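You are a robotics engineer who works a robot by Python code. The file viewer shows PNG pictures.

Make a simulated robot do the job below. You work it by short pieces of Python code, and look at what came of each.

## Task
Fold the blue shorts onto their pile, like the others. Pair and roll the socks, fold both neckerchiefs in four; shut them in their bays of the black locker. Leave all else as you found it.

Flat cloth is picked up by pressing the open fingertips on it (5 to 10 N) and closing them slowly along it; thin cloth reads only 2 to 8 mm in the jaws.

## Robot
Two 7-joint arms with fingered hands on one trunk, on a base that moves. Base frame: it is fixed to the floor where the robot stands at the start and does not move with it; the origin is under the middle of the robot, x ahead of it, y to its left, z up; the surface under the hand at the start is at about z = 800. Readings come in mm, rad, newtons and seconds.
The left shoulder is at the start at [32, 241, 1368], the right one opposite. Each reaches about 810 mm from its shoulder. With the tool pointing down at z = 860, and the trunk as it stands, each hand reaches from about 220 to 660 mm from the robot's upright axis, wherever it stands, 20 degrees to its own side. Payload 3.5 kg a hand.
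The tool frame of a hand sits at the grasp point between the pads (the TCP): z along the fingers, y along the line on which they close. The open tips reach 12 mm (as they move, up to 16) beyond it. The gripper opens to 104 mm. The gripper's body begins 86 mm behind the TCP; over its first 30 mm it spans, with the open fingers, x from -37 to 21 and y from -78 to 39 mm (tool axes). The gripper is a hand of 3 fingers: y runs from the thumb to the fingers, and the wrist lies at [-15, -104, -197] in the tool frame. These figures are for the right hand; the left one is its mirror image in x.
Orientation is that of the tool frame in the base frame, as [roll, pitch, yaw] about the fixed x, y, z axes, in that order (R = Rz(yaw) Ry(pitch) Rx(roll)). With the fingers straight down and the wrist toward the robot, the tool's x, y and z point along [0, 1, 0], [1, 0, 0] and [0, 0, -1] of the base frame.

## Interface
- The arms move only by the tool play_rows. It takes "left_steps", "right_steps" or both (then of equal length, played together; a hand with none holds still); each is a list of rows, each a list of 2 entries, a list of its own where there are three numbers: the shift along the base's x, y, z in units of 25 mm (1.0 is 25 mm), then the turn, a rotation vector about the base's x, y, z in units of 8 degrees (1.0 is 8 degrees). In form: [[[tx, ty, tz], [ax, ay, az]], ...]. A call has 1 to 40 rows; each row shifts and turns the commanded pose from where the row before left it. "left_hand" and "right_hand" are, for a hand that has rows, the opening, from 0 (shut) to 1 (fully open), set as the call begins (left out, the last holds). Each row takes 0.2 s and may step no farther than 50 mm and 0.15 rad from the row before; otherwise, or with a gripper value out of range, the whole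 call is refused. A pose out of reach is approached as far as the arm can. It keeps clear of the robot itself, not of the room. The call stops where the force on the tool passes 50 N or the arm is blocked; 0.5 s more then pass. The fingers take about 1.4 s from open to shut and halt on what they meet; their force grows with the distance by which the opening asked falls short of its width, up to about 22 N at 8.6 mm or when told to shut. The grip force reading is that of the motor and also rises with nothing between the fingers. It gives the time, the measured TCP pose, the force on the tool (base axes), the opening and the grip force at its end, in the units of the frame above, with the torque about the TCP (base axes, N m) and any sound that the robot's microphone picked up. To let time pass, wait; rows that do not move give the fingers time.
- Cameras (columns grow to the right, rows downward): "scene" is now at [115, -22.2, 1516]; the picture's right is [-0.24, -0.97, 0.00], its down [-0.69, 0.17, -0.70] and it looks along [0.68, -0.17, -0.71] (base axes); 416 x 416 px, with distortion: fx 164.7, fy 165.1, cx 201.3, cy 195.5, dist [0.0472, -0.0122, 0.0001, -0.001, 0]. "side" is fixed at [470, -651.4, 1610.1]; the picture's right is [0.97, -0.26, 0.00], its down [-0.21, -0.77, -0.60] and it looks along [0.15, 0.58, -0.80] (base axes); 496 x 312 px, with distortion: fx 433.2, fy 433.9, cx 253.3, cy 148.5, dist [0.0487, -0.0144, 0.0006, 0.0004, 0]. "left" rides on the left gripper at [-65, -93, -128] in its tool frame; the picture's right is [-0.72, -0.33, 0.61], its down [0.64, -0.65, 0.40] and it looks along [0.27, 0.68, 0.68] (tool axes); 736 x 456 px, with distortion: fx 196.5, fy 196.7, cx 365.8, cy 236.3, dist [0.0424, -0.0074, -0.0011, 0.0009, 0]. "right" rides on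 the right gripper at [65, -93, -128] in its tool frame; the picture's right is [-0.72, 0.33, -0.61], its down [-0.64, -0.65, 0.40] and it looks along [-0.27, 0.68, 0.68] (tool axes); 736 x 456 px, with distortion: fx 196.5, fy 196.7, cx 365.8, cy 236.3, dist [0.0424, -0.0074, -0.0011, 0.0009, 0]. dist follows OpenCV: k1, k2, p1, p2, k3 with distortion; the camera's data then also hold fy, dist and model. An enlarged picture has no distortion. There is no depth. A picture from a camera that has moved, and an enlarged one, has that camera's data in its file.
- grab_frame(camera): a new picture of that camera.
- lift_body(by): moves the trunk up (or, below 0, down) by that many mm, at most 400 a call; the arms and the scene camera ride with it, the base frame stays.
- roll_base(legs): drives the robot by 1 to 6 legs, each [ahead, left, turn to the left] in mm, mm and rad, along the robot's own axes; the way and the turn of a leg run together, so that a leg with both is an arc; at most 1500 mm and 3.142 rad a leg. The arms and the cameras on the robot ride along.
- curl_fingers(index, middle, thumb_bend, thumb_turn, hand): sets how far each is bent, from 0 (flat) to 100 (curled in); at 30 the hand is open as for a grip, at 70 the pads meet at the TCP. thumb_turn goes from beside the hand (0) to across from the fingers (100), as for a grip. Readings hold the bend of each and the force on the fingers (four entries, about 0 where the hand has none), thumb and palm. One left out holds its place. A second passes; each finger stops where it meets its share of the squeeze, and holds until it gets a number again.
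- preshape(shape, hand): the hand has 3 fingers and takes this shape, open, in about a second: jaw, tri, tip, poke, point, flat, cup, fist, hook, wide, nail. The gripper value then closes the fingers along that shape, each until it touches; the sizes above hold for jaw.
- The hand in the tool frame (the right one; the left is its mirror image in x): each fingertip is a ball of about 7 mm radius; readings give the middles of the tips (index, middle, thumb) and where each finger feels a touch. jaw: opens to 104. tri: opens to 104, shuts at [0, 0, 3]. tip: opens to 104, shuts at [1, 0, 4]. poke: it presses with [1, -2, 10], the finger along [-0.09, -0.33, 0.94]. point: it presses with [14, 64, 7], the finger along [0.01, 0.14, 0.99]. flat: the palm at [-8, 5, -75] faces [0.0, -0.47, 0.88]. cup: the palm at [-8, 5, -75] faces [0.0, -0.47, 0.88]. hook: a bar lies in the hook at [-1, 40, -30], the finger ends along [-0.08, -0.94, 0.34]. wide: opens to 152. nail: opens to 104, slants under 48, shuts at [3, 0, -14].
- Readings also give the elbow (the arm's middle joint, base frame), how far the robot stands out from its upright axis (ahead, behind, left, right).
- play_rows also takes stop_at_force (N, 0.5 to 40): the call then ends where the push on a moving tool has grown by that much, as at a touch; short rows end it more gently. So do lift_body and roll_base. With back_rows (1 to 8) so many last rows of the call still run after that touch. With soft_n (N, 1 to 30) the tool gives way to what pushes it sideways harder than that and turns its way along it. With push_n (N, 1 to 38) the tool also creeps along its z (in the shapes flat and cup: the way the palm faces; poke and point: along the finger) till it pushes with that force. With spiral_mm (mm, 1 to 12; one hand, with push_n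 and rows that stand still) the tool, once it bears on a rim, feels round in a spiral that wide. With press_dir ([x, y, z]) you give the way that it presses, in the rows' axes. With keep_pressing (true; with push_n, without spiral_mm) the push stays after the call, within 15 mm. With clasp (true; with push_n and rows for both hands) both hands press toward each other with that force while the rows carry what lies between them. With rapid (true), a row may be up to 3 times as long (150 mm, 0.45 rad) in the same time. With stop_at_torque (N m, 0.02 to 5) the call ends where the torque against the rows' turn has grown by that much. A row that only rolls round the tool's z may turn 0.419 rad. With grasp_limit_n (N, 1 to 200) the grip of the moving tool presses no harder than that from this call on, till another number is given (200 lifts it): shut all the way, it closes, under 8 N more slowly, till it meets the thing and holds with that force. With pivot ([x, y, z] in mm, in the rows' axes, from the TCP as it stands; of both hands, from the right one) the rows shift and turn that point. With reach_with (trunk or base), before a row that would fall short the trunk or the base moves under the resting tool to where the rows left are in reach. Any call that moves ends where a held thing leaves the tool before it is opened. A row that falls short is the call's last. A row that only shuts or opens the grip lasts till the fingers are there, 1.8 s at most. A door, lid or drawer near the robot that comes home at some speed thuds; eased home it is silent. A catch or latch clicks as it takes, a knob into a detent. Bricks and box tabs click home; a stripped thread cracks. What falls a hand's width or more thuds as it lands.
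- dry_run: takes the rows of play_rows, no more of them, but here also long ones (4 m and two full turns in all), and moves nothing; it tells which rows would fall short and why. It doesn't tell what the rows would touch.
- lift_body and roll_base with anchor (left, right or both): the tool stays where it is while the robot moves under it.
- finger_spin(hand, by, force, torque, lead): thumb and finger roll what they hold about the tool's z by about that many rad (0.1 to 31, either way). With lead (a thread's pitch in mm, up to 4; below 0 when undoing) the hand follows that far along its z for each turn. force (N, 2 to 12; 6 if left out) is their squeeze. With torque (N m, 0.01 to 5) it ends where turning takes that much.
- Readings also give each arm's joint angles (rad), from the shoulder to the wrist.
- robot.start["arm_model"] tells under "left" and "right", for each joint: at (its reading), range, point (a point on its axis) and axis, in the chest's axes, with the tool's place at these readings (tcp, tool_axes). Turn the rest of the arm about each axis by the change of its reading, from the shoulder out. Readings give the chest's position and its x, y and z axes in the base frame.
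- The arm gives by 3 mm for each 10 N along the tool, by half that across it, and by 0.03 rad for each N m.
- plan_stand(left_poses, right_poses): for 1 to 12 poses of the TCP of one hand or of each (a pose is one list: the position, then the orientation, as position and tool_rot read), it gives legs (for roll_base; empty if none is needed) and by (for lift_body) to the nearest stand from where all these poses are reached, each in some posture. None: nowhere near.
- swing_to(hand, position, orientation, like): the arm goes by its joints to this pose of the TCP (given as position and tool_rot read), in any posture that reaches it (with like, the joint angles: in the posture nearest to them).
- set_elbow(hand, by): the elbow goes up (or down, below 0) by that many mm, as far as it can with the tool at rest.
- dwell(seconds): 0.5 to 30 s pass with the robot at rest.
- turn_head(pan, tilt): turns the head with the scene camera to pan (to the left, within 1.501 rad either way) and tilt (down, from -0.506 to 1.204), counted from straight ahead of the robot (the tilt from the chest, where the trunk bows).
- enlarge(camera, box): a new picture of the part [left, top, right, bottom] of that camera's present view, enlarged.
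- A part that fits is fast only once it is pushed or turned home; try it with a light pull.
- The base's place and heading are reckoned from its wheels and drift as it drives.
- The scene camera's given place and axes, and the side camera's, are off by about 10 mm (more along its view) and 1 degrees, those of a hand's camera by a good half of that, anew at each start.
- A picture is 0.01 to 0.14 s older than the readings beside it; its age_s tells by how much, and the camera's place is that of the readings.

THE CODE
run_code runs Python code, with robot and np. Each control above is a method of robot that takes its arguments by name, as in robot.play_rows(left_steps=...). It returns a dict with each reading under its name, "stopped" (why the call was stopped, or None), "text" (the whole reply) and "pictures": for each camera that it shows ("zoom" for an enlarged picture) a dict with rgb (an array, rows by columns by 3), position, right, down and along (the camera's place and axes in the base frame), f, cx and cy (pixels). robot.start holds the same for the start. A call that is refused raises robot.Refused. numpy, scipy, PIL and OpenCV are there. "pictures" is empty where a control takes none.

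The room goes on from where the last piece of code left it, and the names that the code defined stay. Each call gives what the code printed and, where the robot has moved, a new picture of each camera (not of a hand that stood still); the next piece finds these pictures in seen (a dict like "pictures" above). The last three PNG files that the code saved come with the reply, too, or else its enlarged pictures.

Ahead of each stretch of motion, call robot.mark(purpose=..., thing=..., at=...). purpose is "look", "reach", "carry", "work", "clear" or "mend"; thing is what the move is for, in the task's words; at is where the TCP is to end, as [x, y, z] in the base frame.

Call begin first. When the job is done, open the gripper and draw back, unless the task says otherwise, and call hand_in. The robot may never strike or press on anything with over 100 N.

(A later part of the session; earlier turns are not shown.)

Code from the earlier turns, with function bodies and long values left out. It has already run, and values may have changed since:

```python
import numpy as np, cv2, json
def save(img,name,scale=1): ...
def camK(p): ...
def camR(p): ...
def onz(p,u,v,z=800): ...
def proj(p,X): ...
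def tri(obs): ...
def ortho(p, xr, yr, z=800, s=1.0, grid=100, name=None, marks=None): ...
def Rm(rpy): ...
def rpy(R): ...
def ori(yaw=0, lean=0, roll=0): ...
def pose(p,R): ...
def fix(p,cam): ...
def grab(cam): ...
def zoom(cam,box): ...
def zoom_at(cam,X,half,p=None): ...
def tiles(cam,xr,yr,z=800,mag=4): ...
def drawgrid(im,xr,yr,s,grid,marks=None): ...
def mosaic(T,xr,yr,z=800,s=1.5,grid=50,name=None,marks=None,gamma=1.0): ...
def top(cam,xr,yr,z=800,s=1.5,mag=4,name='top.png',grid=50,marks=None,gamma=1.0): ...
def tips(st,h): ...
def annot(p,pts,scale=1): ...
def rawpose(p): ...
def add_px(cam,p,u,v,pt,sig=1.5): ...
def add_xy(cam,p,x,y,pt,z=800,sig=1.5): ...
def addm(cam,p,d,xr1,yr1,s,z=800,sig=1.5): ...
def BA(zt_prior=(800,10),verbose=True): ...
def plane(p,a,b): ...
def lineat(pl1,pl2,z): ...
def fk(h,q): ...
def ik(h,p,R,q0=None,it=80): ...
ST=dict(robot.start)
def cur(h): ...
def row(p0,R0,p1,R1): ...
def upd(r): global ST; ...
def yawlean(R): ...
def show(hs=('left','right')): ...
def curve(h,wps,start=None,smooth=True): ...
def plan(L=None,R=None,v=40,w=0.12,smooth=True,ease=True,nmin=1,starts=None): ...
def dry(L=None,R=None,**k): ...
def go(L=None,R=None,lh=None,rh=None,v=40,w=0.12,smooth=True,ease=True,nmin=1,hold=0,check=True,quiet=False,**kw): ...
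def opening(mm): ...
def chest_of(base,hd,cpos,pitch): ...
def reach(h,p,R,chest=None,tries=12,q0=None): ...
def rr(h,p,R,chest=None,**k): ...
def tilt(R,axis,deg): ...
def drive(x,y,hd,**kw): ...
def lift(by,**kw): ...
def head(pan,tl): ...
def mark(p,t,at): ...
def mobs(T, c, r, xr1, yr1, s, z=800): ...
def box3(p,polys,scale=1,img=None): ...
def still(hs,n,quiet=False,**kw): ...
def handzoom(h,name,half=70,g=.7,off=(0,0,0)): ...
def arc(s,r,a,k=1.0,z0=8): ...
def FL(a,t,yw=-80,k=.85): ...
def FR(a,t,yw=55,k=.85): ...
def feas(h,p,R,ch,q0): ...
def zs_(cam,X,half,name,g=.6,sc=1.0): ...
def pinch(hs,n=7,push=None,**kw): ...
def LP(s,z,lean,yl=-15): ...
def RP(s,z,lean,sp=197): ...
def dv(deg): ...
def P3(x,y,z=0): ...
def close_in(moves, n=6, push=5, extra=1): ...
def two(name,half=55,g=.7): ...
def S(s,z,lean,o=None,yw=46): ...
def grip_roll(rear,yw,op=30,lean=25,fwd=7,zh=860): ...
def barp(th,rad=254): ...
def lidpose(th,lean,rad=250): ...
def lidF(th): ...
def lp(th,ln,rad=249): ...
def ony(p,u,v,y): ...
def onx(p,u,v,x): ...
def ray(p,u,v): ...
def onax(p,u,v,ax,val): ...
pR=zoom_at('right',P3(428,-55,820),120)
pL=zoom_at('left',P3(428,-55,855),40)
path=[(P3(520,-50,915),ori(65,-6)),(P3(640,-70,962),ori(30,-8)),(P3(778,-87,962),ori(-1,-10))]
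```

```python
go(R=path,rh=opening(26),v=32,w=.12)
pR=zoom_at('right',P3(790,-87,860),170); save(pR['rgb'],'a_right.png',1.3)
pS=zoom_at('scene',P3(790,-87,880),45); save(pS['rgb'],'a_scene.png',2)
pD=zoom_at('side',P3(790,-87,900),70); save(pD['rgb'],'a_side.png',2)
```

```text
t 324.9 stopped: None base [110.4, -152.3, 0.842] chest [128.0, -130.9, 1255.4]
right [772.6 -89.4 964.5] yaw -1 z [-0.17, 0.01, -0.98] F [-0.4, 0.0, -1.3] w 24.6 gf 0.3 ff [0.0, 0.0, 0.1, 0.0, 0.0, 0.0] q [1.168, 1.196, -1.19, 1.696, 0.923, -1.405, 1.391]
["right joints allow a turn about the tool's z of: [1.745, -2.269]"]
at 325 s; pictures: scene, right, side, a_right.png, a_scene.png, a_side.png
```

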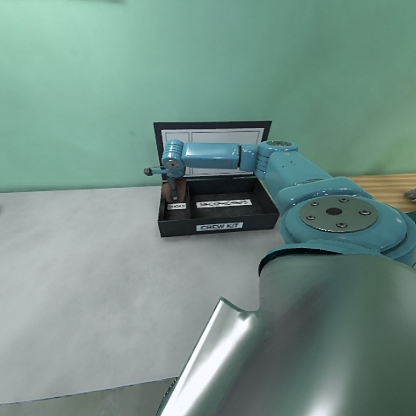

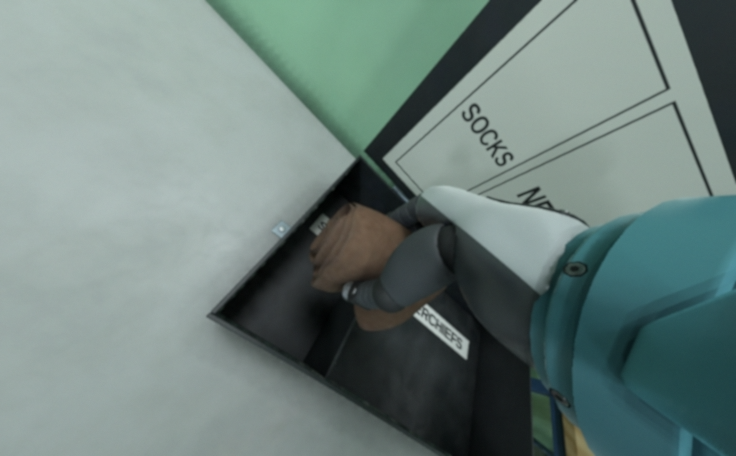

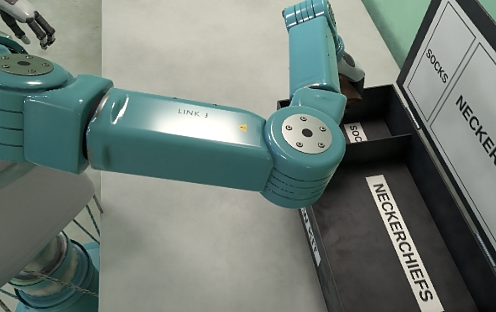

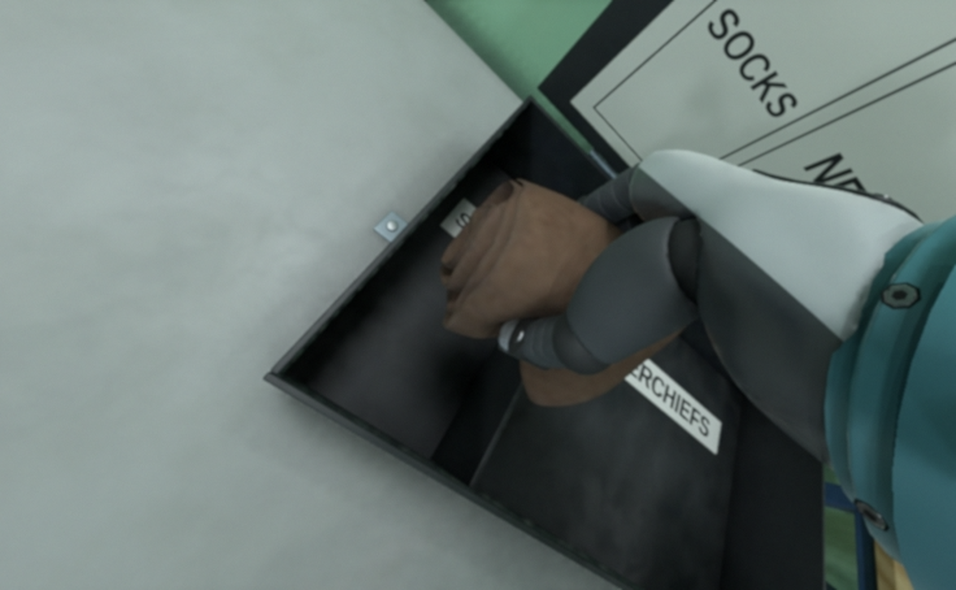

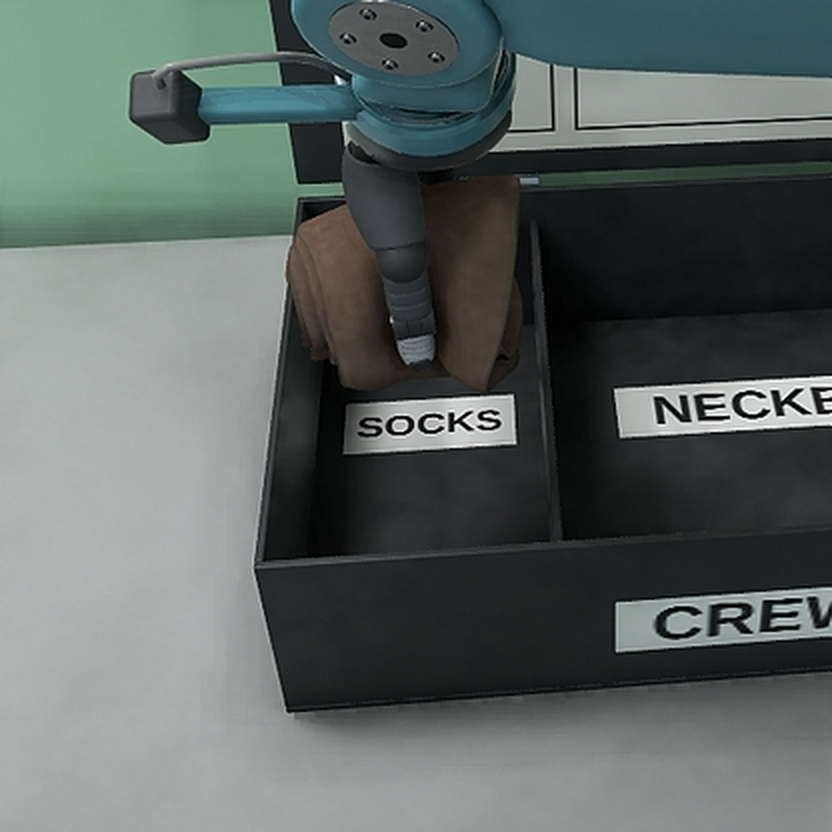

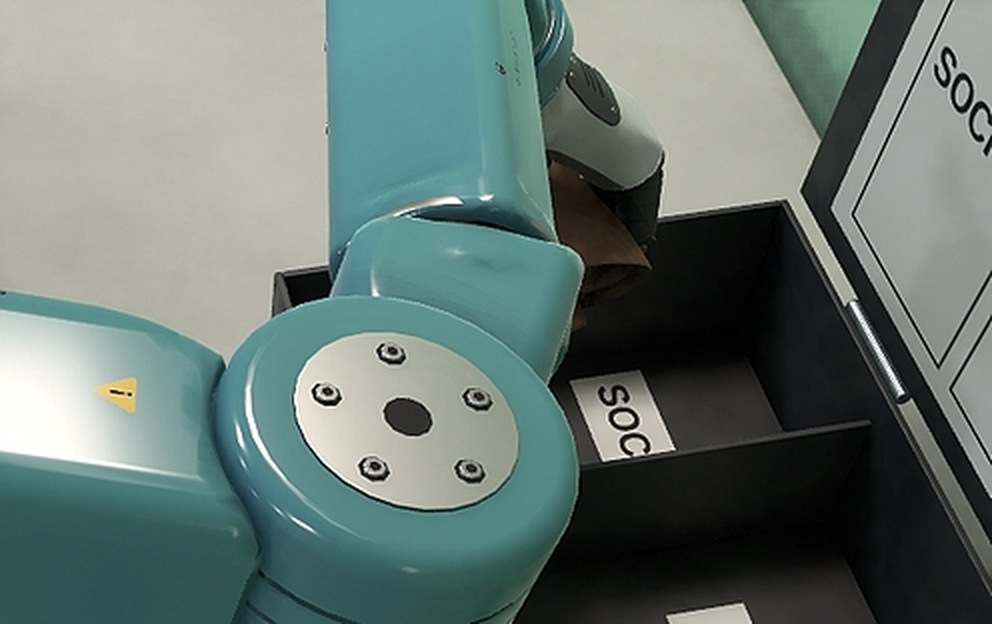

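```python
s=2;l=1.3
print('FL',tri([(pS,257/s,564/s),(pR,267/l,377/l)]),onz(pR,267/l,377/l,904))
print('BL',tri([(pS,298/s,199/s),(pR,531/l,96/l)]),onz(pR,531/l,96/l,904))
print('div front',onz(pR,472/l,484/l,904),'div',onz(pR,520/l,390/l,878),onz(pS,556/s,540/s,878))
print('roll left',onax(pS,288/s,262/s,0,775),'roll right',onax(pS,520/s,300/s,0,775),onax(pS,519/s,178/s,0,790), 'thumb',onax(pS,417/s,350/s,0,757))
print(tips(ST,'right'))
```

```text
FL (array([687.3, -18.8, 897.9]), [3.4, 3.4]) [687.  -15.7 904. ]
BL (array([985. , -21.4, 875.2]), [0.7, 0.7]) [949.1 -21.3 904. ]
div front [ 689.9 -131.4  904. ] div [ 750.1 -147.1  878. ] [ 704.7 -150.2  878. ]
roll left [775.  -43.2 991.2] roll right [ 775.  -141.6  961.4] [ 790.  -144.4 1017.4] thumb [757.  -94.7 951.6]
[[ 789.4  -83.9  957.7]
 [ 790.5 -100.7  957.1]
 [ 751.1  -88.9  964.5]]
at 325 s; pictures: none, as the robot has not moved
```

```python
mark('carry','socks',[768,-86,829])
go(R=[(P3(772,-86,890),ori(-1,-20)),(P3(768,-86,848),ori(-1,-28))],v=28,quiet=True,ease=False)
go(R=[(P3(768,-86,829),ori(-1,-30))],v=10,stop_at_force=4)
print(tips(ST,'right'))
pR=zoom_at('right',P3(768,-87,835),130); save(pR['rgb'],'a_right.png',1.3)
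pS=zoom_at('scene',P3(780,-87,850),35); save(pS['rgb'],'a_scene.png',2)
```

```text
t 327.8 stopped: None base [110.4, -152.3, 0.842] chest [127.9, -131.0, 1255.5]
right [766.5 -85.  829.2] yaw -1 z [-0.49, 0.01, -0.87] F [0.2, -0.1, -0.2] w 24.5 gf 0.1 ff [0.0, 0.0, 0.0, 0.1, 0.0, 0.1] q [1.035, 0.934, -1.22, 1.091, 1.21, -1.187, 1.026]
["right joints allow a turn about the tool's z of: [0.698, -1.047]"]
[[780.  -79.4 817.1]
 [780.9 -96.1 816.2]
 [746.2 -84.7 836.5]]
at 328 s; pictures: scene, right, side, a_right.png, a_scene.png
```

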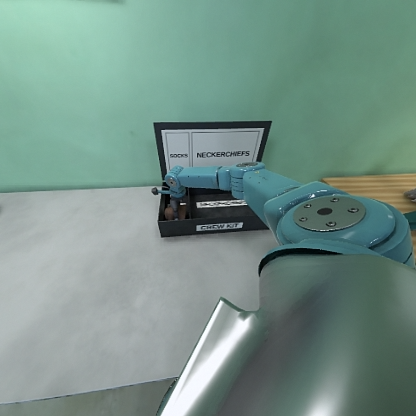

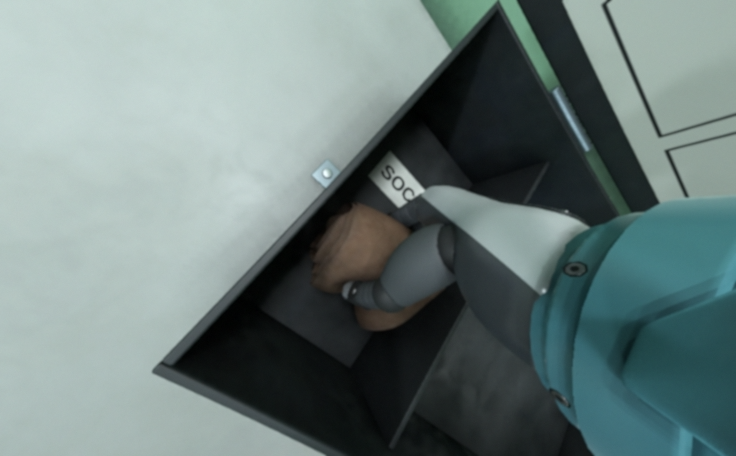

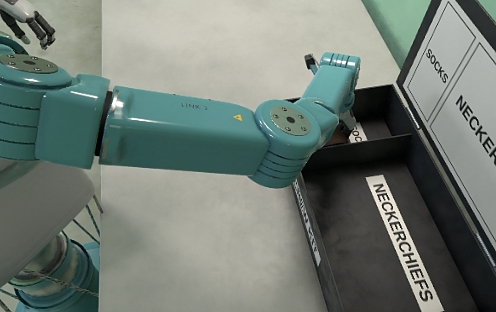

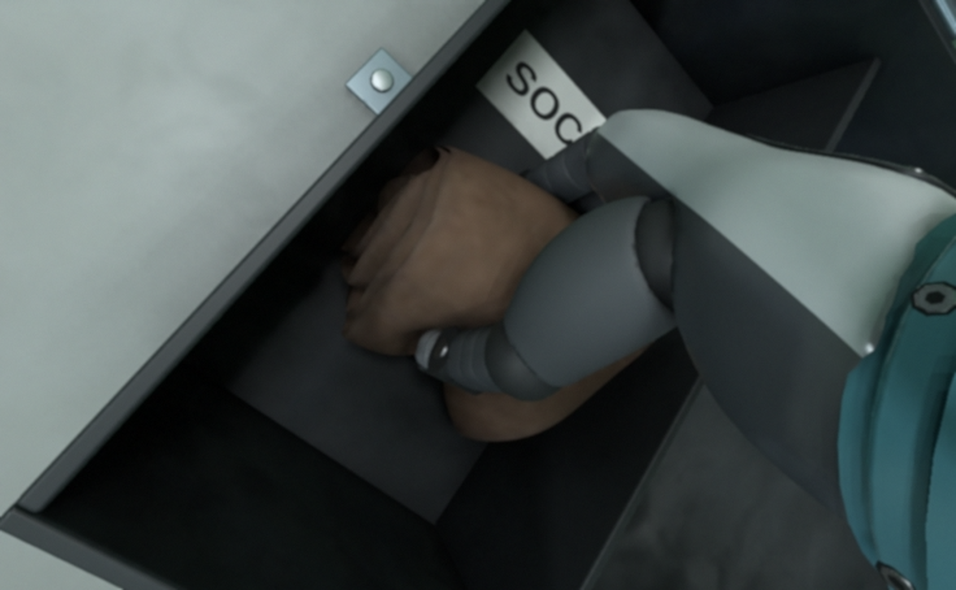

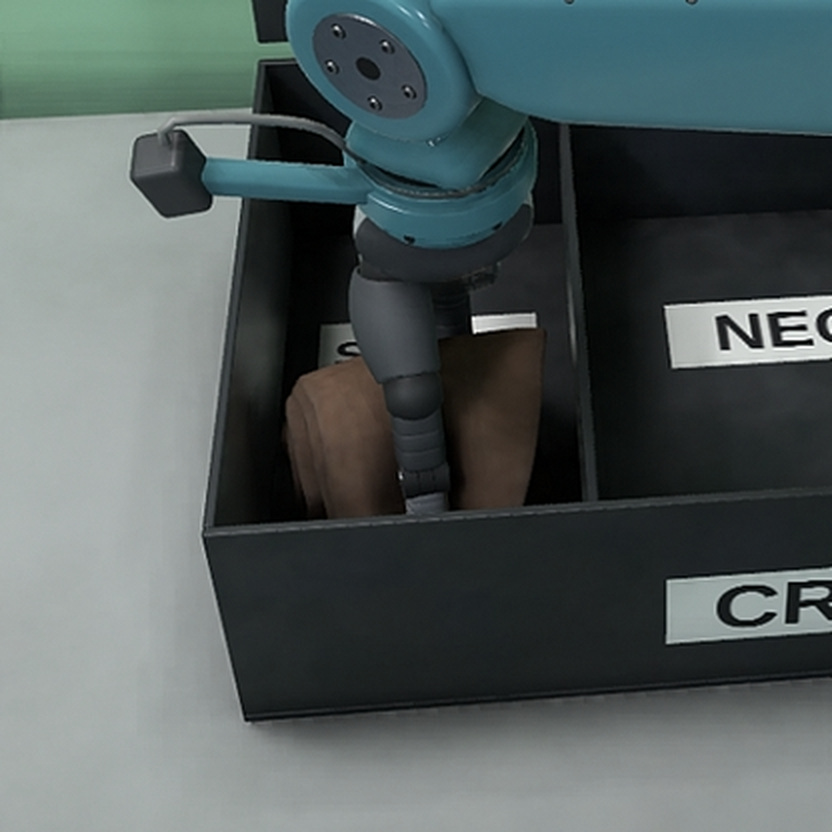

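```python
mark('clear','socks',[790,-86,960])
go(R=[(P3(794,-86,825),ori(-1,-10))],rh=opening(74),nmin=4,quiet=True,grasp_limit_n=200)
pR=zoom_at('right',P3(790,-87,830),130); save(pR['rgb'],'a_right0.png',1.3)
go(R=[(P3(794,-86,865),ori(-1,-4)),(P3(785,-86,950),ori(-1,0))],v=22)
pR=zoom_at('right',P3(790,-87,830),75); save(pR['rgb'],'a_right.png',1.3)
pD=zoom_at('side',P3(790,-87,840),60); save(pD['rgb'],'a_side.png',2)
```

```text
t 332.0 stopped: None base [110.4, -152.3, 0.842] chest [127.9, -131.0, 1255.3]
right [783.5 -86.2 950.8] yaw -1 z [0.01, 0.01, -1.0] F [-0.4, 0.3, -0.1] w 70.8 gf 0.0 ff [0.1, 0.0, 0.1, 0.0, 0.1, 0.0] q [1.115, 1.192, -1.236, 1.766, 0.688, -1.365, 1.532]
["right joints allow a turn about the tool's z of: [1.92, -2.443]"]
at 332 s; pictures: scene, right, side, a_right0.png, a_right.png, a_side.png
```

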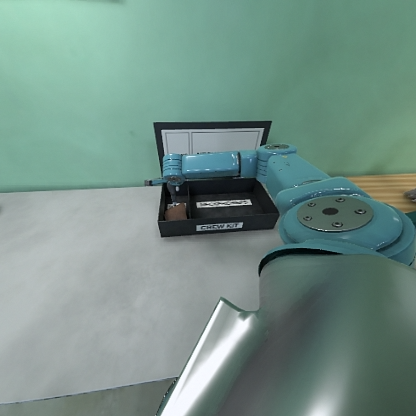

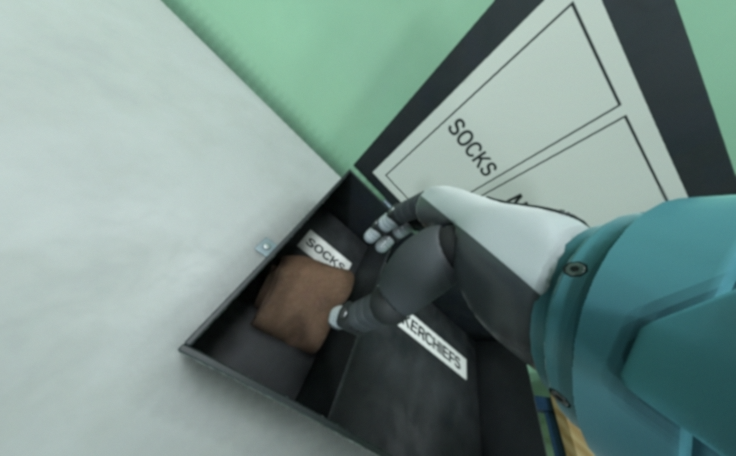

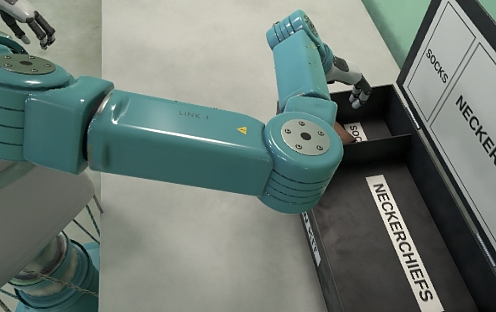

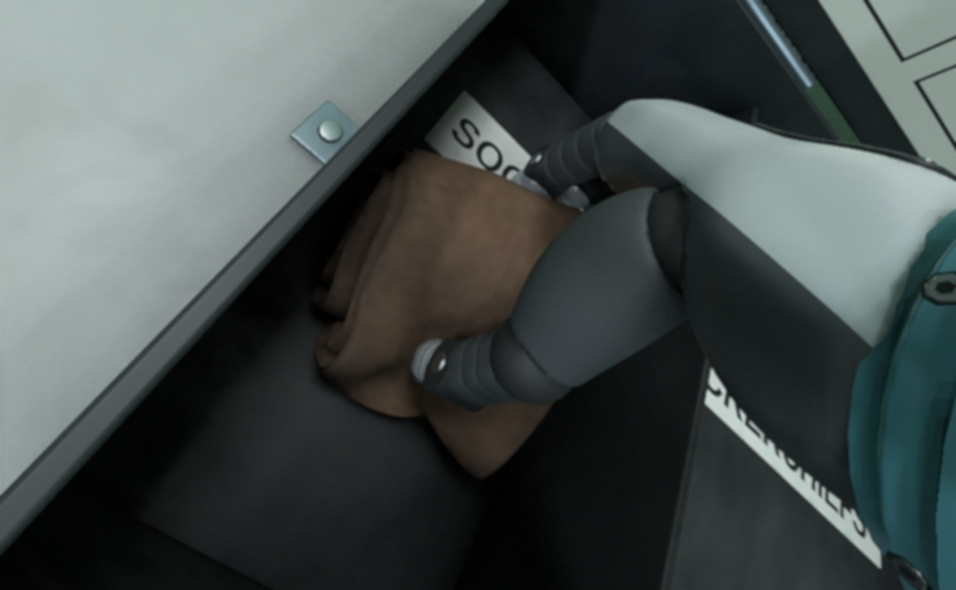

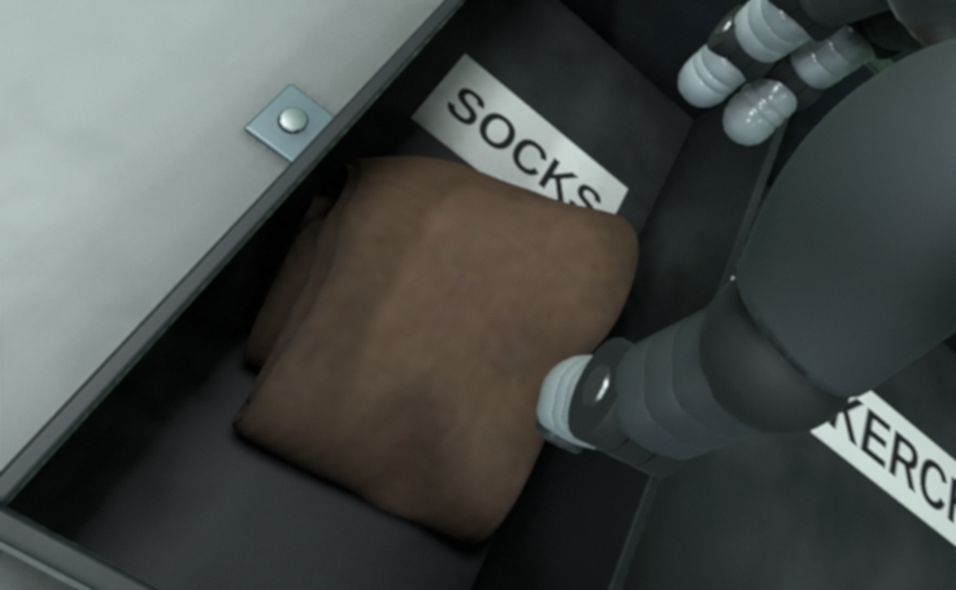

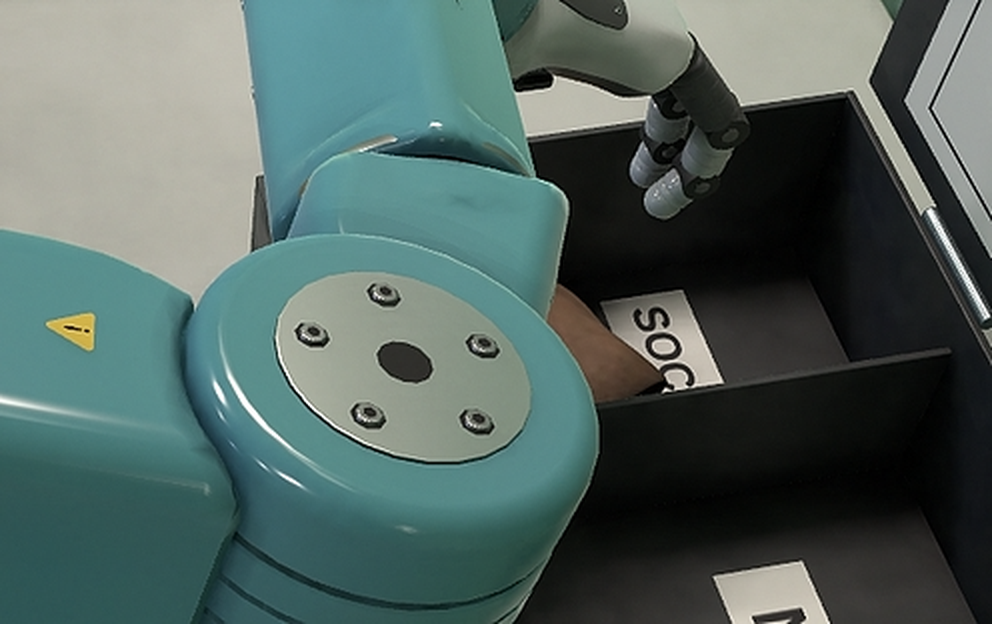

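```python
mark('clear','socks',[610,30,975])
go(R=[(P3(730,-55,972),ori(8,0)),(P3(620,40,975),ori(40,0))],rh=opening(36),v=45,w=.14)
zs_('side',P3(800,-100,840),70,'a_side.png',0.7,2)
head(0.0,0.62)
pS=zoom_at('scene',P3(900,950,810),42); save(pS['rgb'],'a_scene.png',2)
pR=zoom_at('right',P3(900,900,810),60)
if pR is not None: save(pR['rgb'],'a_right.png',1.3)
```

```text
t 333.9 stopped: None base [110.4, -152.3, 0.842] chest [128.3, -131.5, 1255.1]
right [622.2  39.7 973.3] yaw 40 z [0.0, -0.01, -1.0] F [-0.1, -0.2, -0.3] w 35.1 gf 0.1 ff [0.0, 0.0, 0.0, 0.0, 0.0, 0.0] q [1.168, 1.002, -1.269, 2.087, 0.675, -1.367, 1.243]
["right joints allow a turn about the tool's z of: [1.92, -3.84]"]
at 336 s; pictures: scene, right, side, a_side.png, a_scene.png, a_right.png
```

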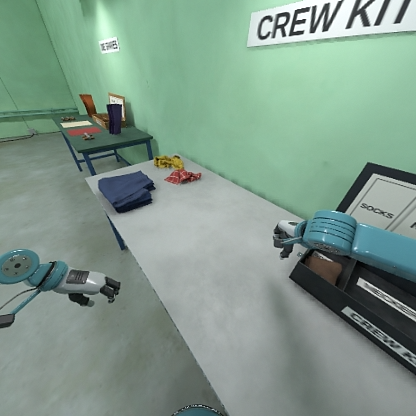

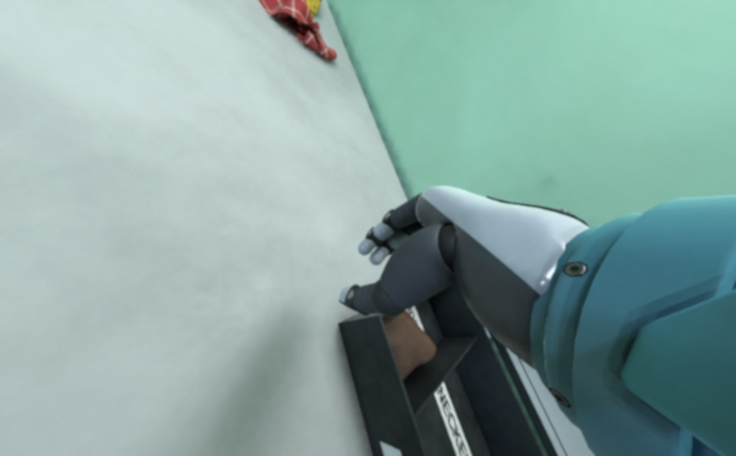

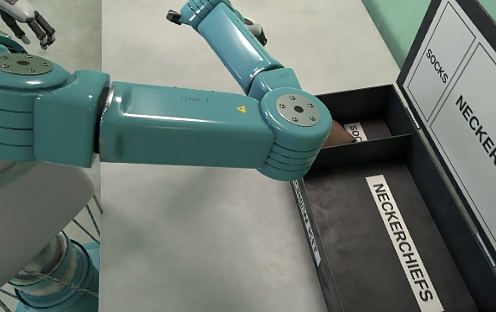

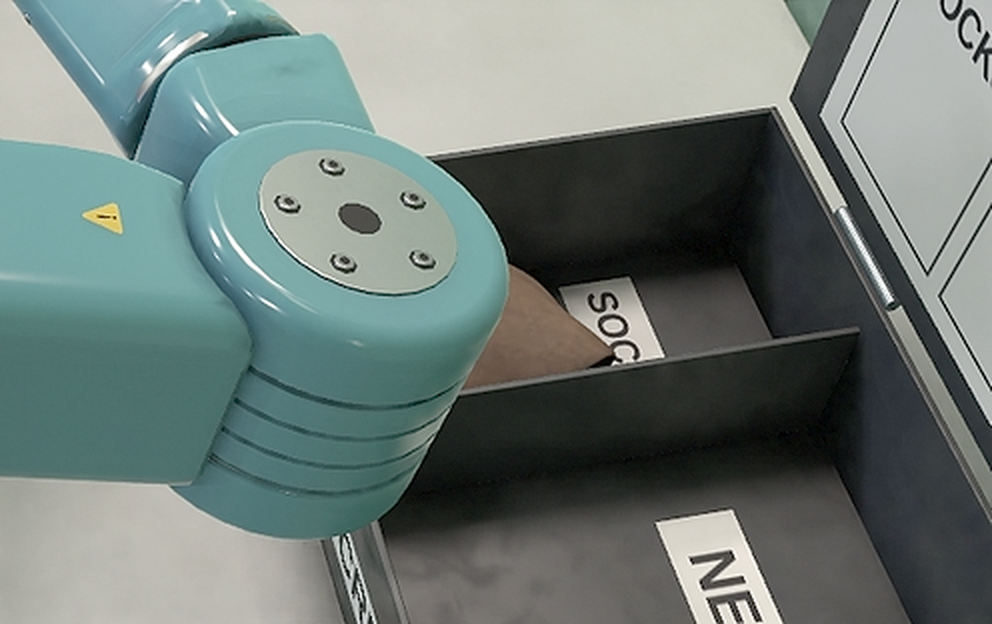

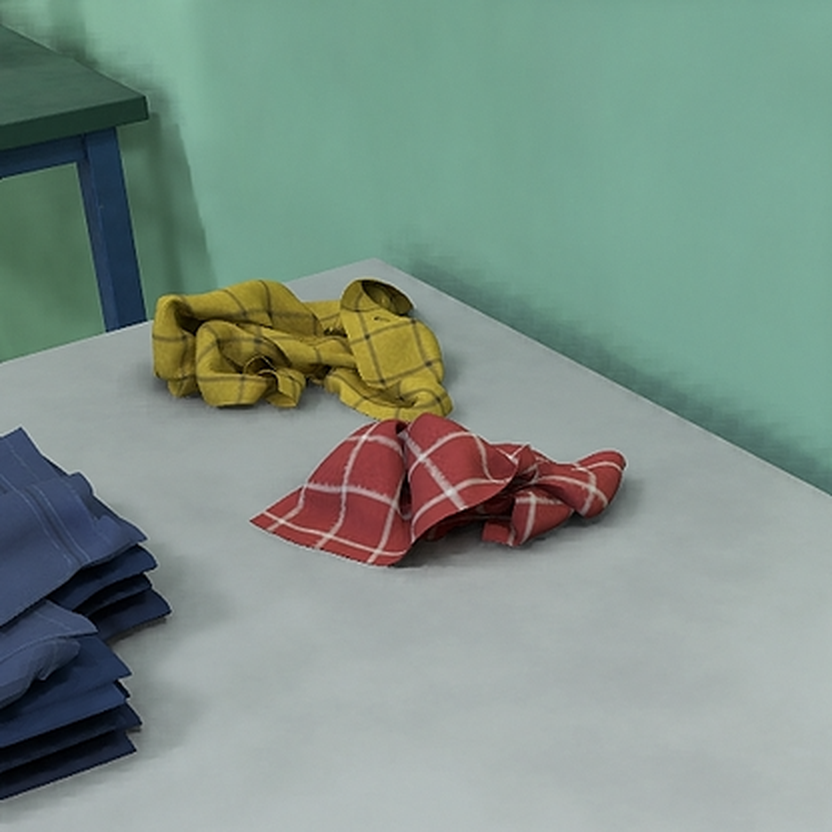

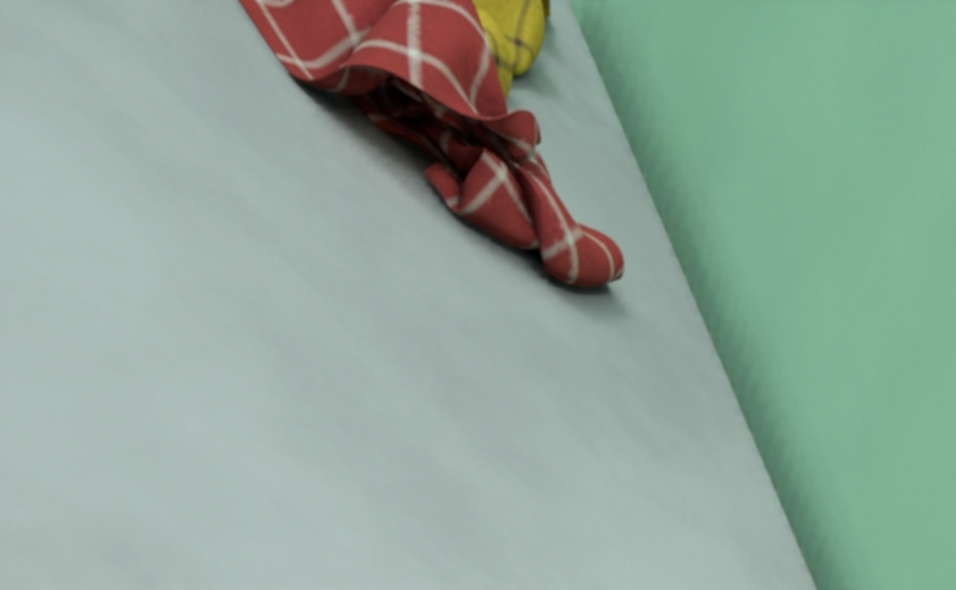

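```python
print('red corner',onz(pS,251/2,521/2,804),'line pts',onz(pS,392/2,566/2,804))
print('table far corner',onz(pS,375/2,258/2,802))
p=grab('scene')
for uv in ((85,179),(128,248),(170,319),(222,406)): print(uv,onz(p,uv[0],uv[1],802))
top('scene',(150,1150),(-150,1350),z=802,s=0.7,mag=3,name='top.png',grid=100,gamma=0.8)
```

```text
red corner [715.8 898.2 804. ] line pts [756.4 781.4 804. ]
table far corner [1082.3 1259.3  802. ]
(85, 179) [ 308.4 1262.1  802. ]
(128, 248) [290.3 501.5 802. ]
(170, 319) [281.6 165.6 802. ]
(222, 406) [278.6 -48.8 802. ]
at 336 s; pictures: top.png
```

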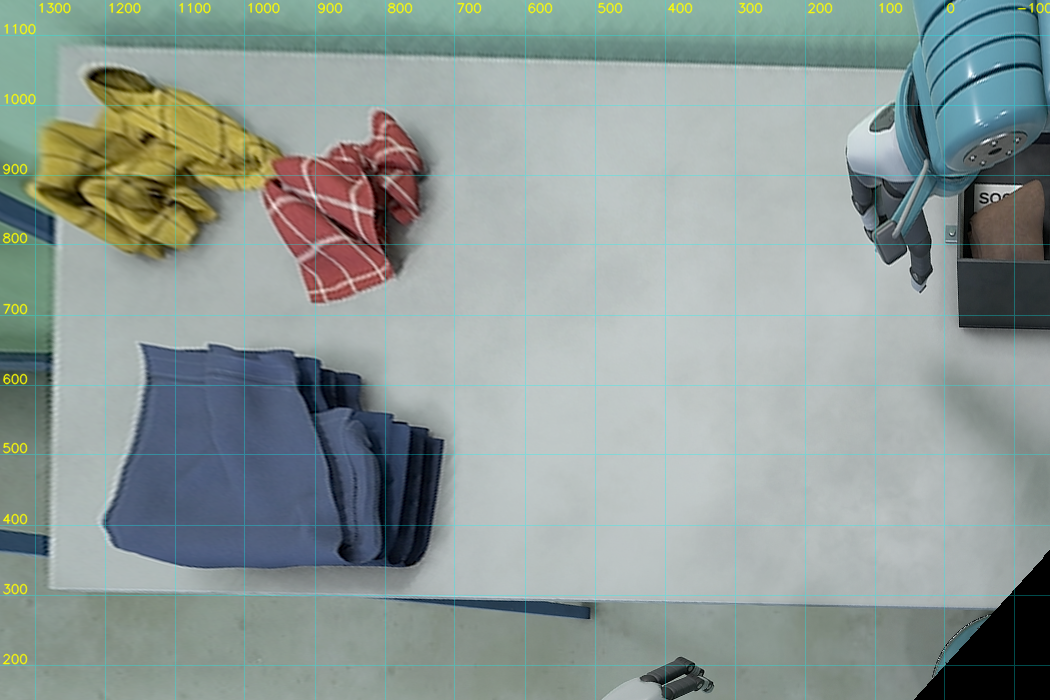

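```python
mark('reach','red neckerchief',[620,830,990])
go(L=[(P3(180,470,990),ori(20,5))],lh=opening(36),v=45,w=.14,quiet=True)
drive(98,470,-1.3)
head(0.32,0.72)
show(['left','right'])
top('scene',(200,1150),(0,1300),z=802,s=0.8,mag=3,name='top.png',grid=100,gamma=0.8)
```

```text
leg [244.02, 594.08, -0.86] took 3.6
t 342.4 stopped: None base [82.6, 461.0, -0.071] chest [113.3, 459.8, 1255.2]
left [621.1 789.7 991.8] yaw -32 z [0.08, -0.05, -1.0] F [-0.6, 0.0, -0.1] w 36.1 gf 0.0 ff [0.0, 0.0, 0.1, 0.0, 0.0, 0.0] q [1.201, 1.292, -1.26, 1.733, 1.491, -0.723, -0.098]
right [552.7 176.  974.1] yaw -12 z [-0.0, -0.01, -1.0] F [1.2, -0.2, 0.9] w 35.9 gf 0.1 ff [0.0, 0.0, 0.1, 0.0, 0.0, 0.1] q [1.166, 1.002, -1.269, 2.089, 0.675, -1.368, 1.244]
at 342 s; pictures: scene, right, left, side, top.png
```

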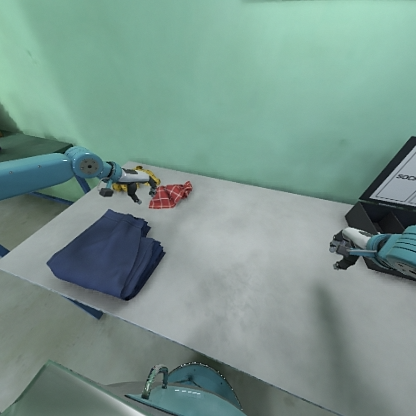

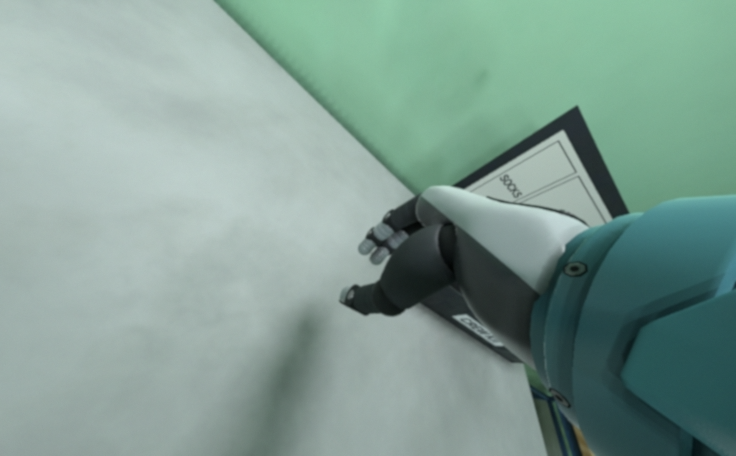

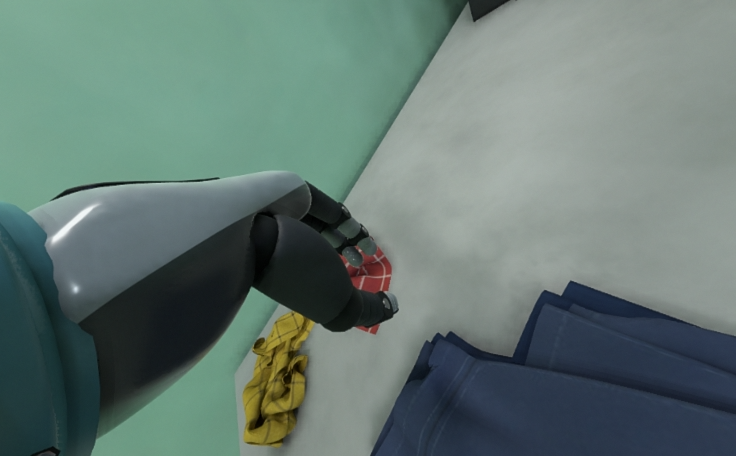

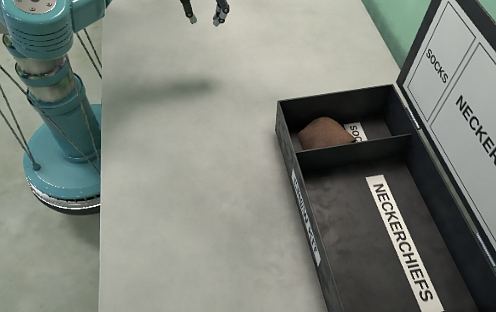

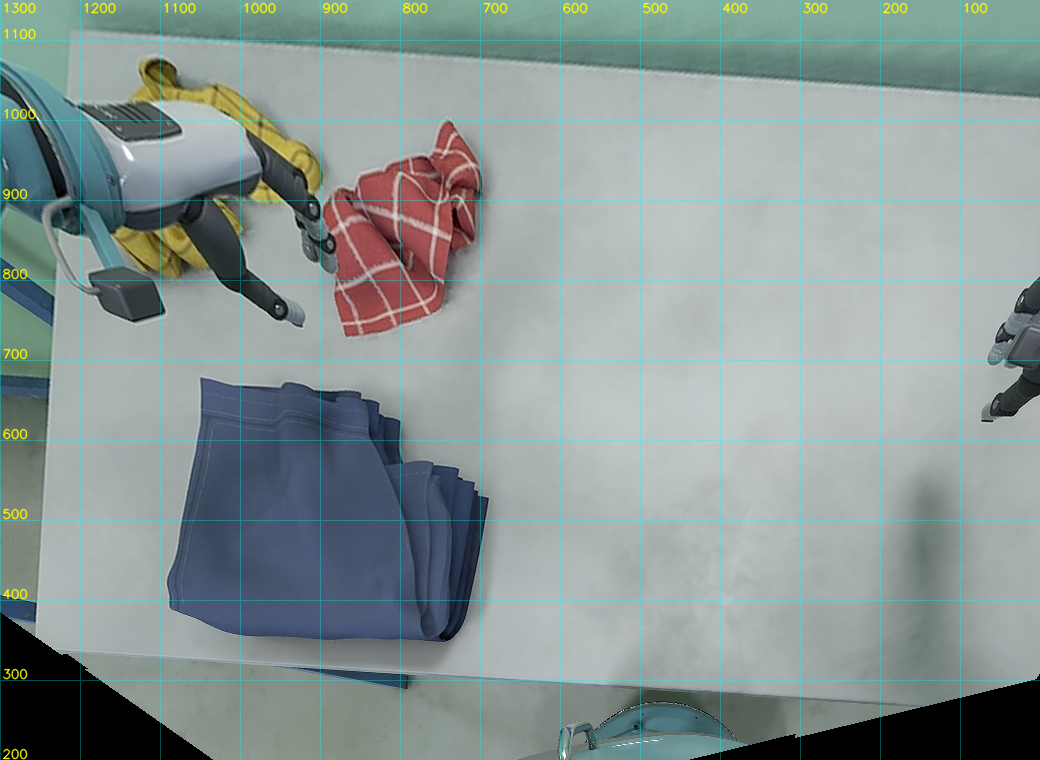

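```python
pS=zoom_at('scene',P3(830,820,815),32); save(pS['rgb'],'a_scene.png',2)
pL=zoom_at('left',P3(770,840,810),55); save(pL['rgb'],'a_left.png',1.3)
pY=zoom_at('left',P3(920,1050,820),85); save(pY['rgb'],'a_yellow.png',1.3)
```

```text
at 342 s; pictures: a_scene.png, a_left.png, a_yellow.png
```

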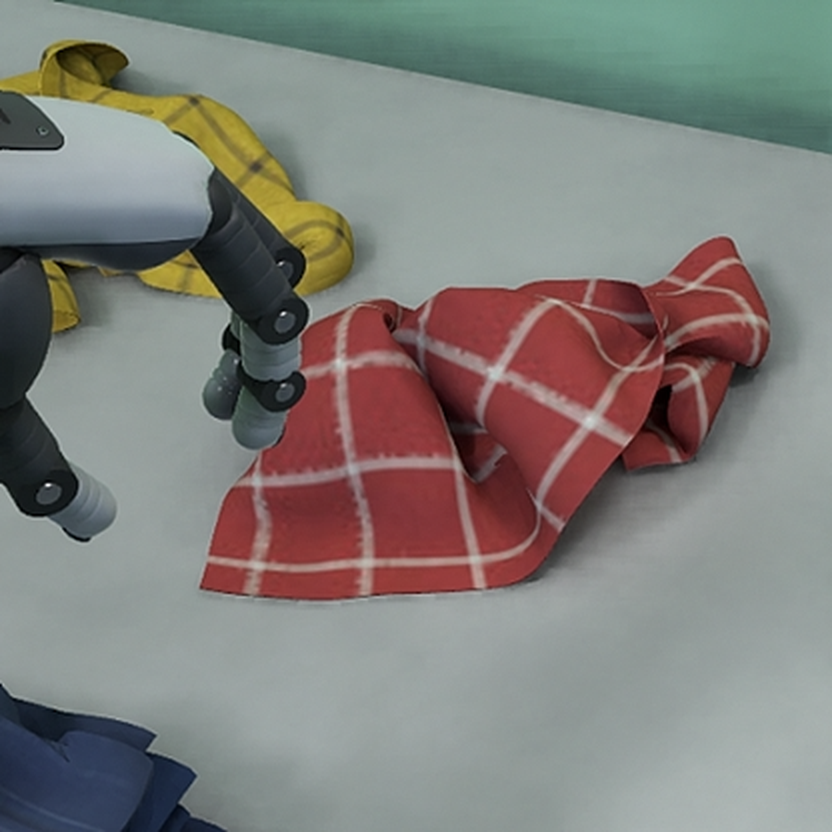

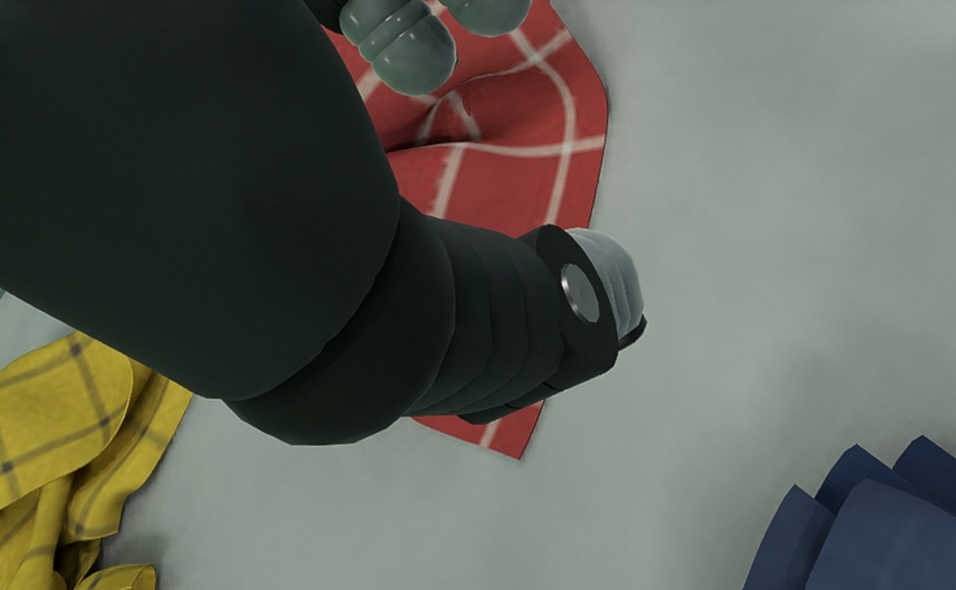

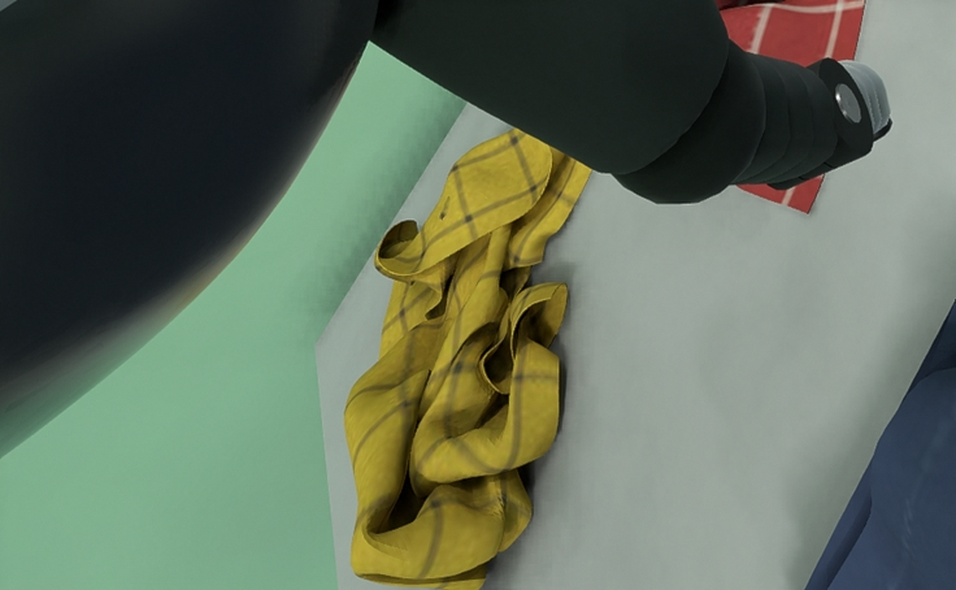

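```python
s=2;l=1.3
print('corner',tri([(pS,200/s,589/s),(pL,520/l,460/l)]),onz(pL,520/l,460/l,804),onz(pS,200/s,589/s,804))
print('cross',tri([(pS,476/s,560/s),(pL,567/l,148/l)]))
print('edge1',onz(pS,252/s,596/s,804),onz(pS,364/s,597/s,804),onz(pS,480/s,589/s,804),onz(pL,543/l,403/l,804))
print('edge2',onz(pS,208/s,558/s,804),onz(pS,228/s,487/s,804),onz(pL,484/l,446/l,804),onz(pL,412/l,418/l,804))
```

```text
corner (array([747.3, 880.9, 779.3]), [0.2, 0.2]) [728.7 874.3 804. ] [726.9 865.1 804. ]
cross (array([785.5, 778.2, 785.9]), [0.6, 0.6])
edge1 [728.5 844.4 804. ] [738.9 803.  804. ] [754. 762. 804.] [730.5 855.8 804. ]
edge2 [743. 870. 804.] [781.8 881.  804. ] [744.  878.5 804. ] [777.8 887.9 804. ]
at 342 s; pictures: none, as the robot has not moved
```

```python
C=P3(728.5,873,0); yw=-34; d=P3(np.cos(np.radians(yw)),np.sin(np.radians(yw)),0)
tgt=C+d*12
mark('reach','red neckerchief',[tgt[0],tgt[1],814])
go(L=[(P3(715,855,925),ori(yw,4)),(tgt+P3(0,0,840),ori(yw,2))],lh=opening(27),v=35)
pL=zoom_at('left',C+P3(10,-5,812),55); save(pL['rgb'],'a_left.png',1.3)
print(tips(ST,'left'), np.array(proj(pL,C+P3(0,0,804)))*1.3)
```

```text
Traceback (most recent call last):
  File "code146", line 4, in <module>
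    go(L=[(P3(715,855,925),ori(yw,4)),(tgt+P3(0,0,840),ori(yw,2))],lh=opening(27),v=35)
    ~~^^^^^^^^^^^^^^^^^^^^^^^^^^^^^^^^^^^^^^^^^^^^^^^^^^^^^^^^^^^^^^^^^^^^^^^^^^^^^^^^^
  File "code14", line 64, in go
    if 'would fall short' in t or 'refus' in t: raise RuntimeError('not run: '+t)
                                                ^^^^^^^^^^^^^^^^^^^^^^^^^^^^^^^^^
RuntimeError: not run: left hand would fall short: row 7, 8 (row 7: the arm is stretched; short by 19.0 mm and 0.0 rad; the last pose is in reach with the trunk moved by -150.0 mm; with reach_with the robot looks for a place from which the rows are in reach)
left fingertips at the last pose, as now bent (base frame): [[756.0, 847.0, 836.0], [766.0, 861.0, 836.0], [717.0, 880.0, 836.0]]
at 342 s; pictures: scene, side
```

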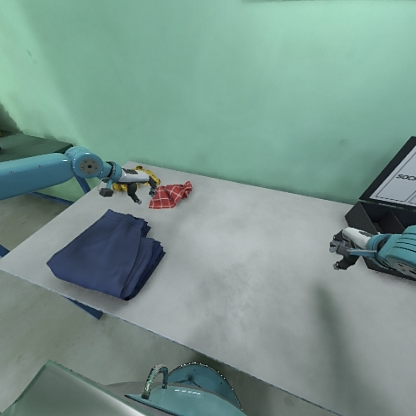

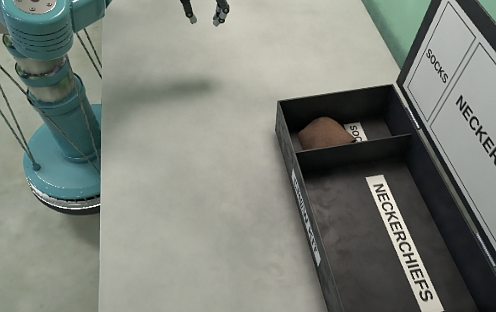

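```python
go(L=[(tgt+P3(0,0,952),ori(yw,2))],lh=opening(27),v=35,quiet=True)
lift(-108)
show(['left','right'])
pL=zoom_at('left',C+P3(10,-5,812),55); save(pL['rgb'],'a_left.png',1.3)
print(tips(ST,'left'), np.array(proj(pL,C+P3(0,0,804)))*1.3)
rr('left',tgt+P3(10,-7,812),ori(yw,0))
```

```text
chest [143.9, 457.9, 1148.5] [[0.9819, -0.0655, -0.1777], [0.0665, 0.9978, 0.0001], [0.1773, -0.0119, 0.9841]] [-242.0, 512.0] out [690.0, 240.0, 569.0, 540.0]
t 346.3 stopped: None base [82.5, 461.0, -0.071] chest [143.9, 457.9, 1148.5]
left [739.3 866.4 845.2] yaw -34 z [0.03, -0.02, -1.0] F [0.1, 0.3, -0.4] w 26.2 gf 0.1 ff [0.1, 0.0, 0.0, 0.0, 0.1, 0.0] q [1.054, 0.787, -0.45, 0.932, 1.299, -1.18, -0.761]
right [551.4 176.  867.2] yaw -12 z [-0.0, -0.01, -1.0] F [-0.2, 0.1, -1.1] w 35.9 gf 0.2 ff [0.1, 0.0, 0.0, 0.0, 0.1, 0.0] q [0.782, 0.901, -0.721, 2.217, 0.546, -1.583, 1.044]
[[752.5 850.3 841.8]
 [762.8 864.  841.7]
 [722.6 877.1 840.7]] [[539.7 359.9]]
left [748.4 859.3 812. ] err 0 mm 0 deg q [1.1, 0.7, -0.49, 0.76, 1.27, -1.14, -0.85] elbow [ 398.  867. 1021.]
at 346 s; pictures: scene, right, left, side, a_left.png
```

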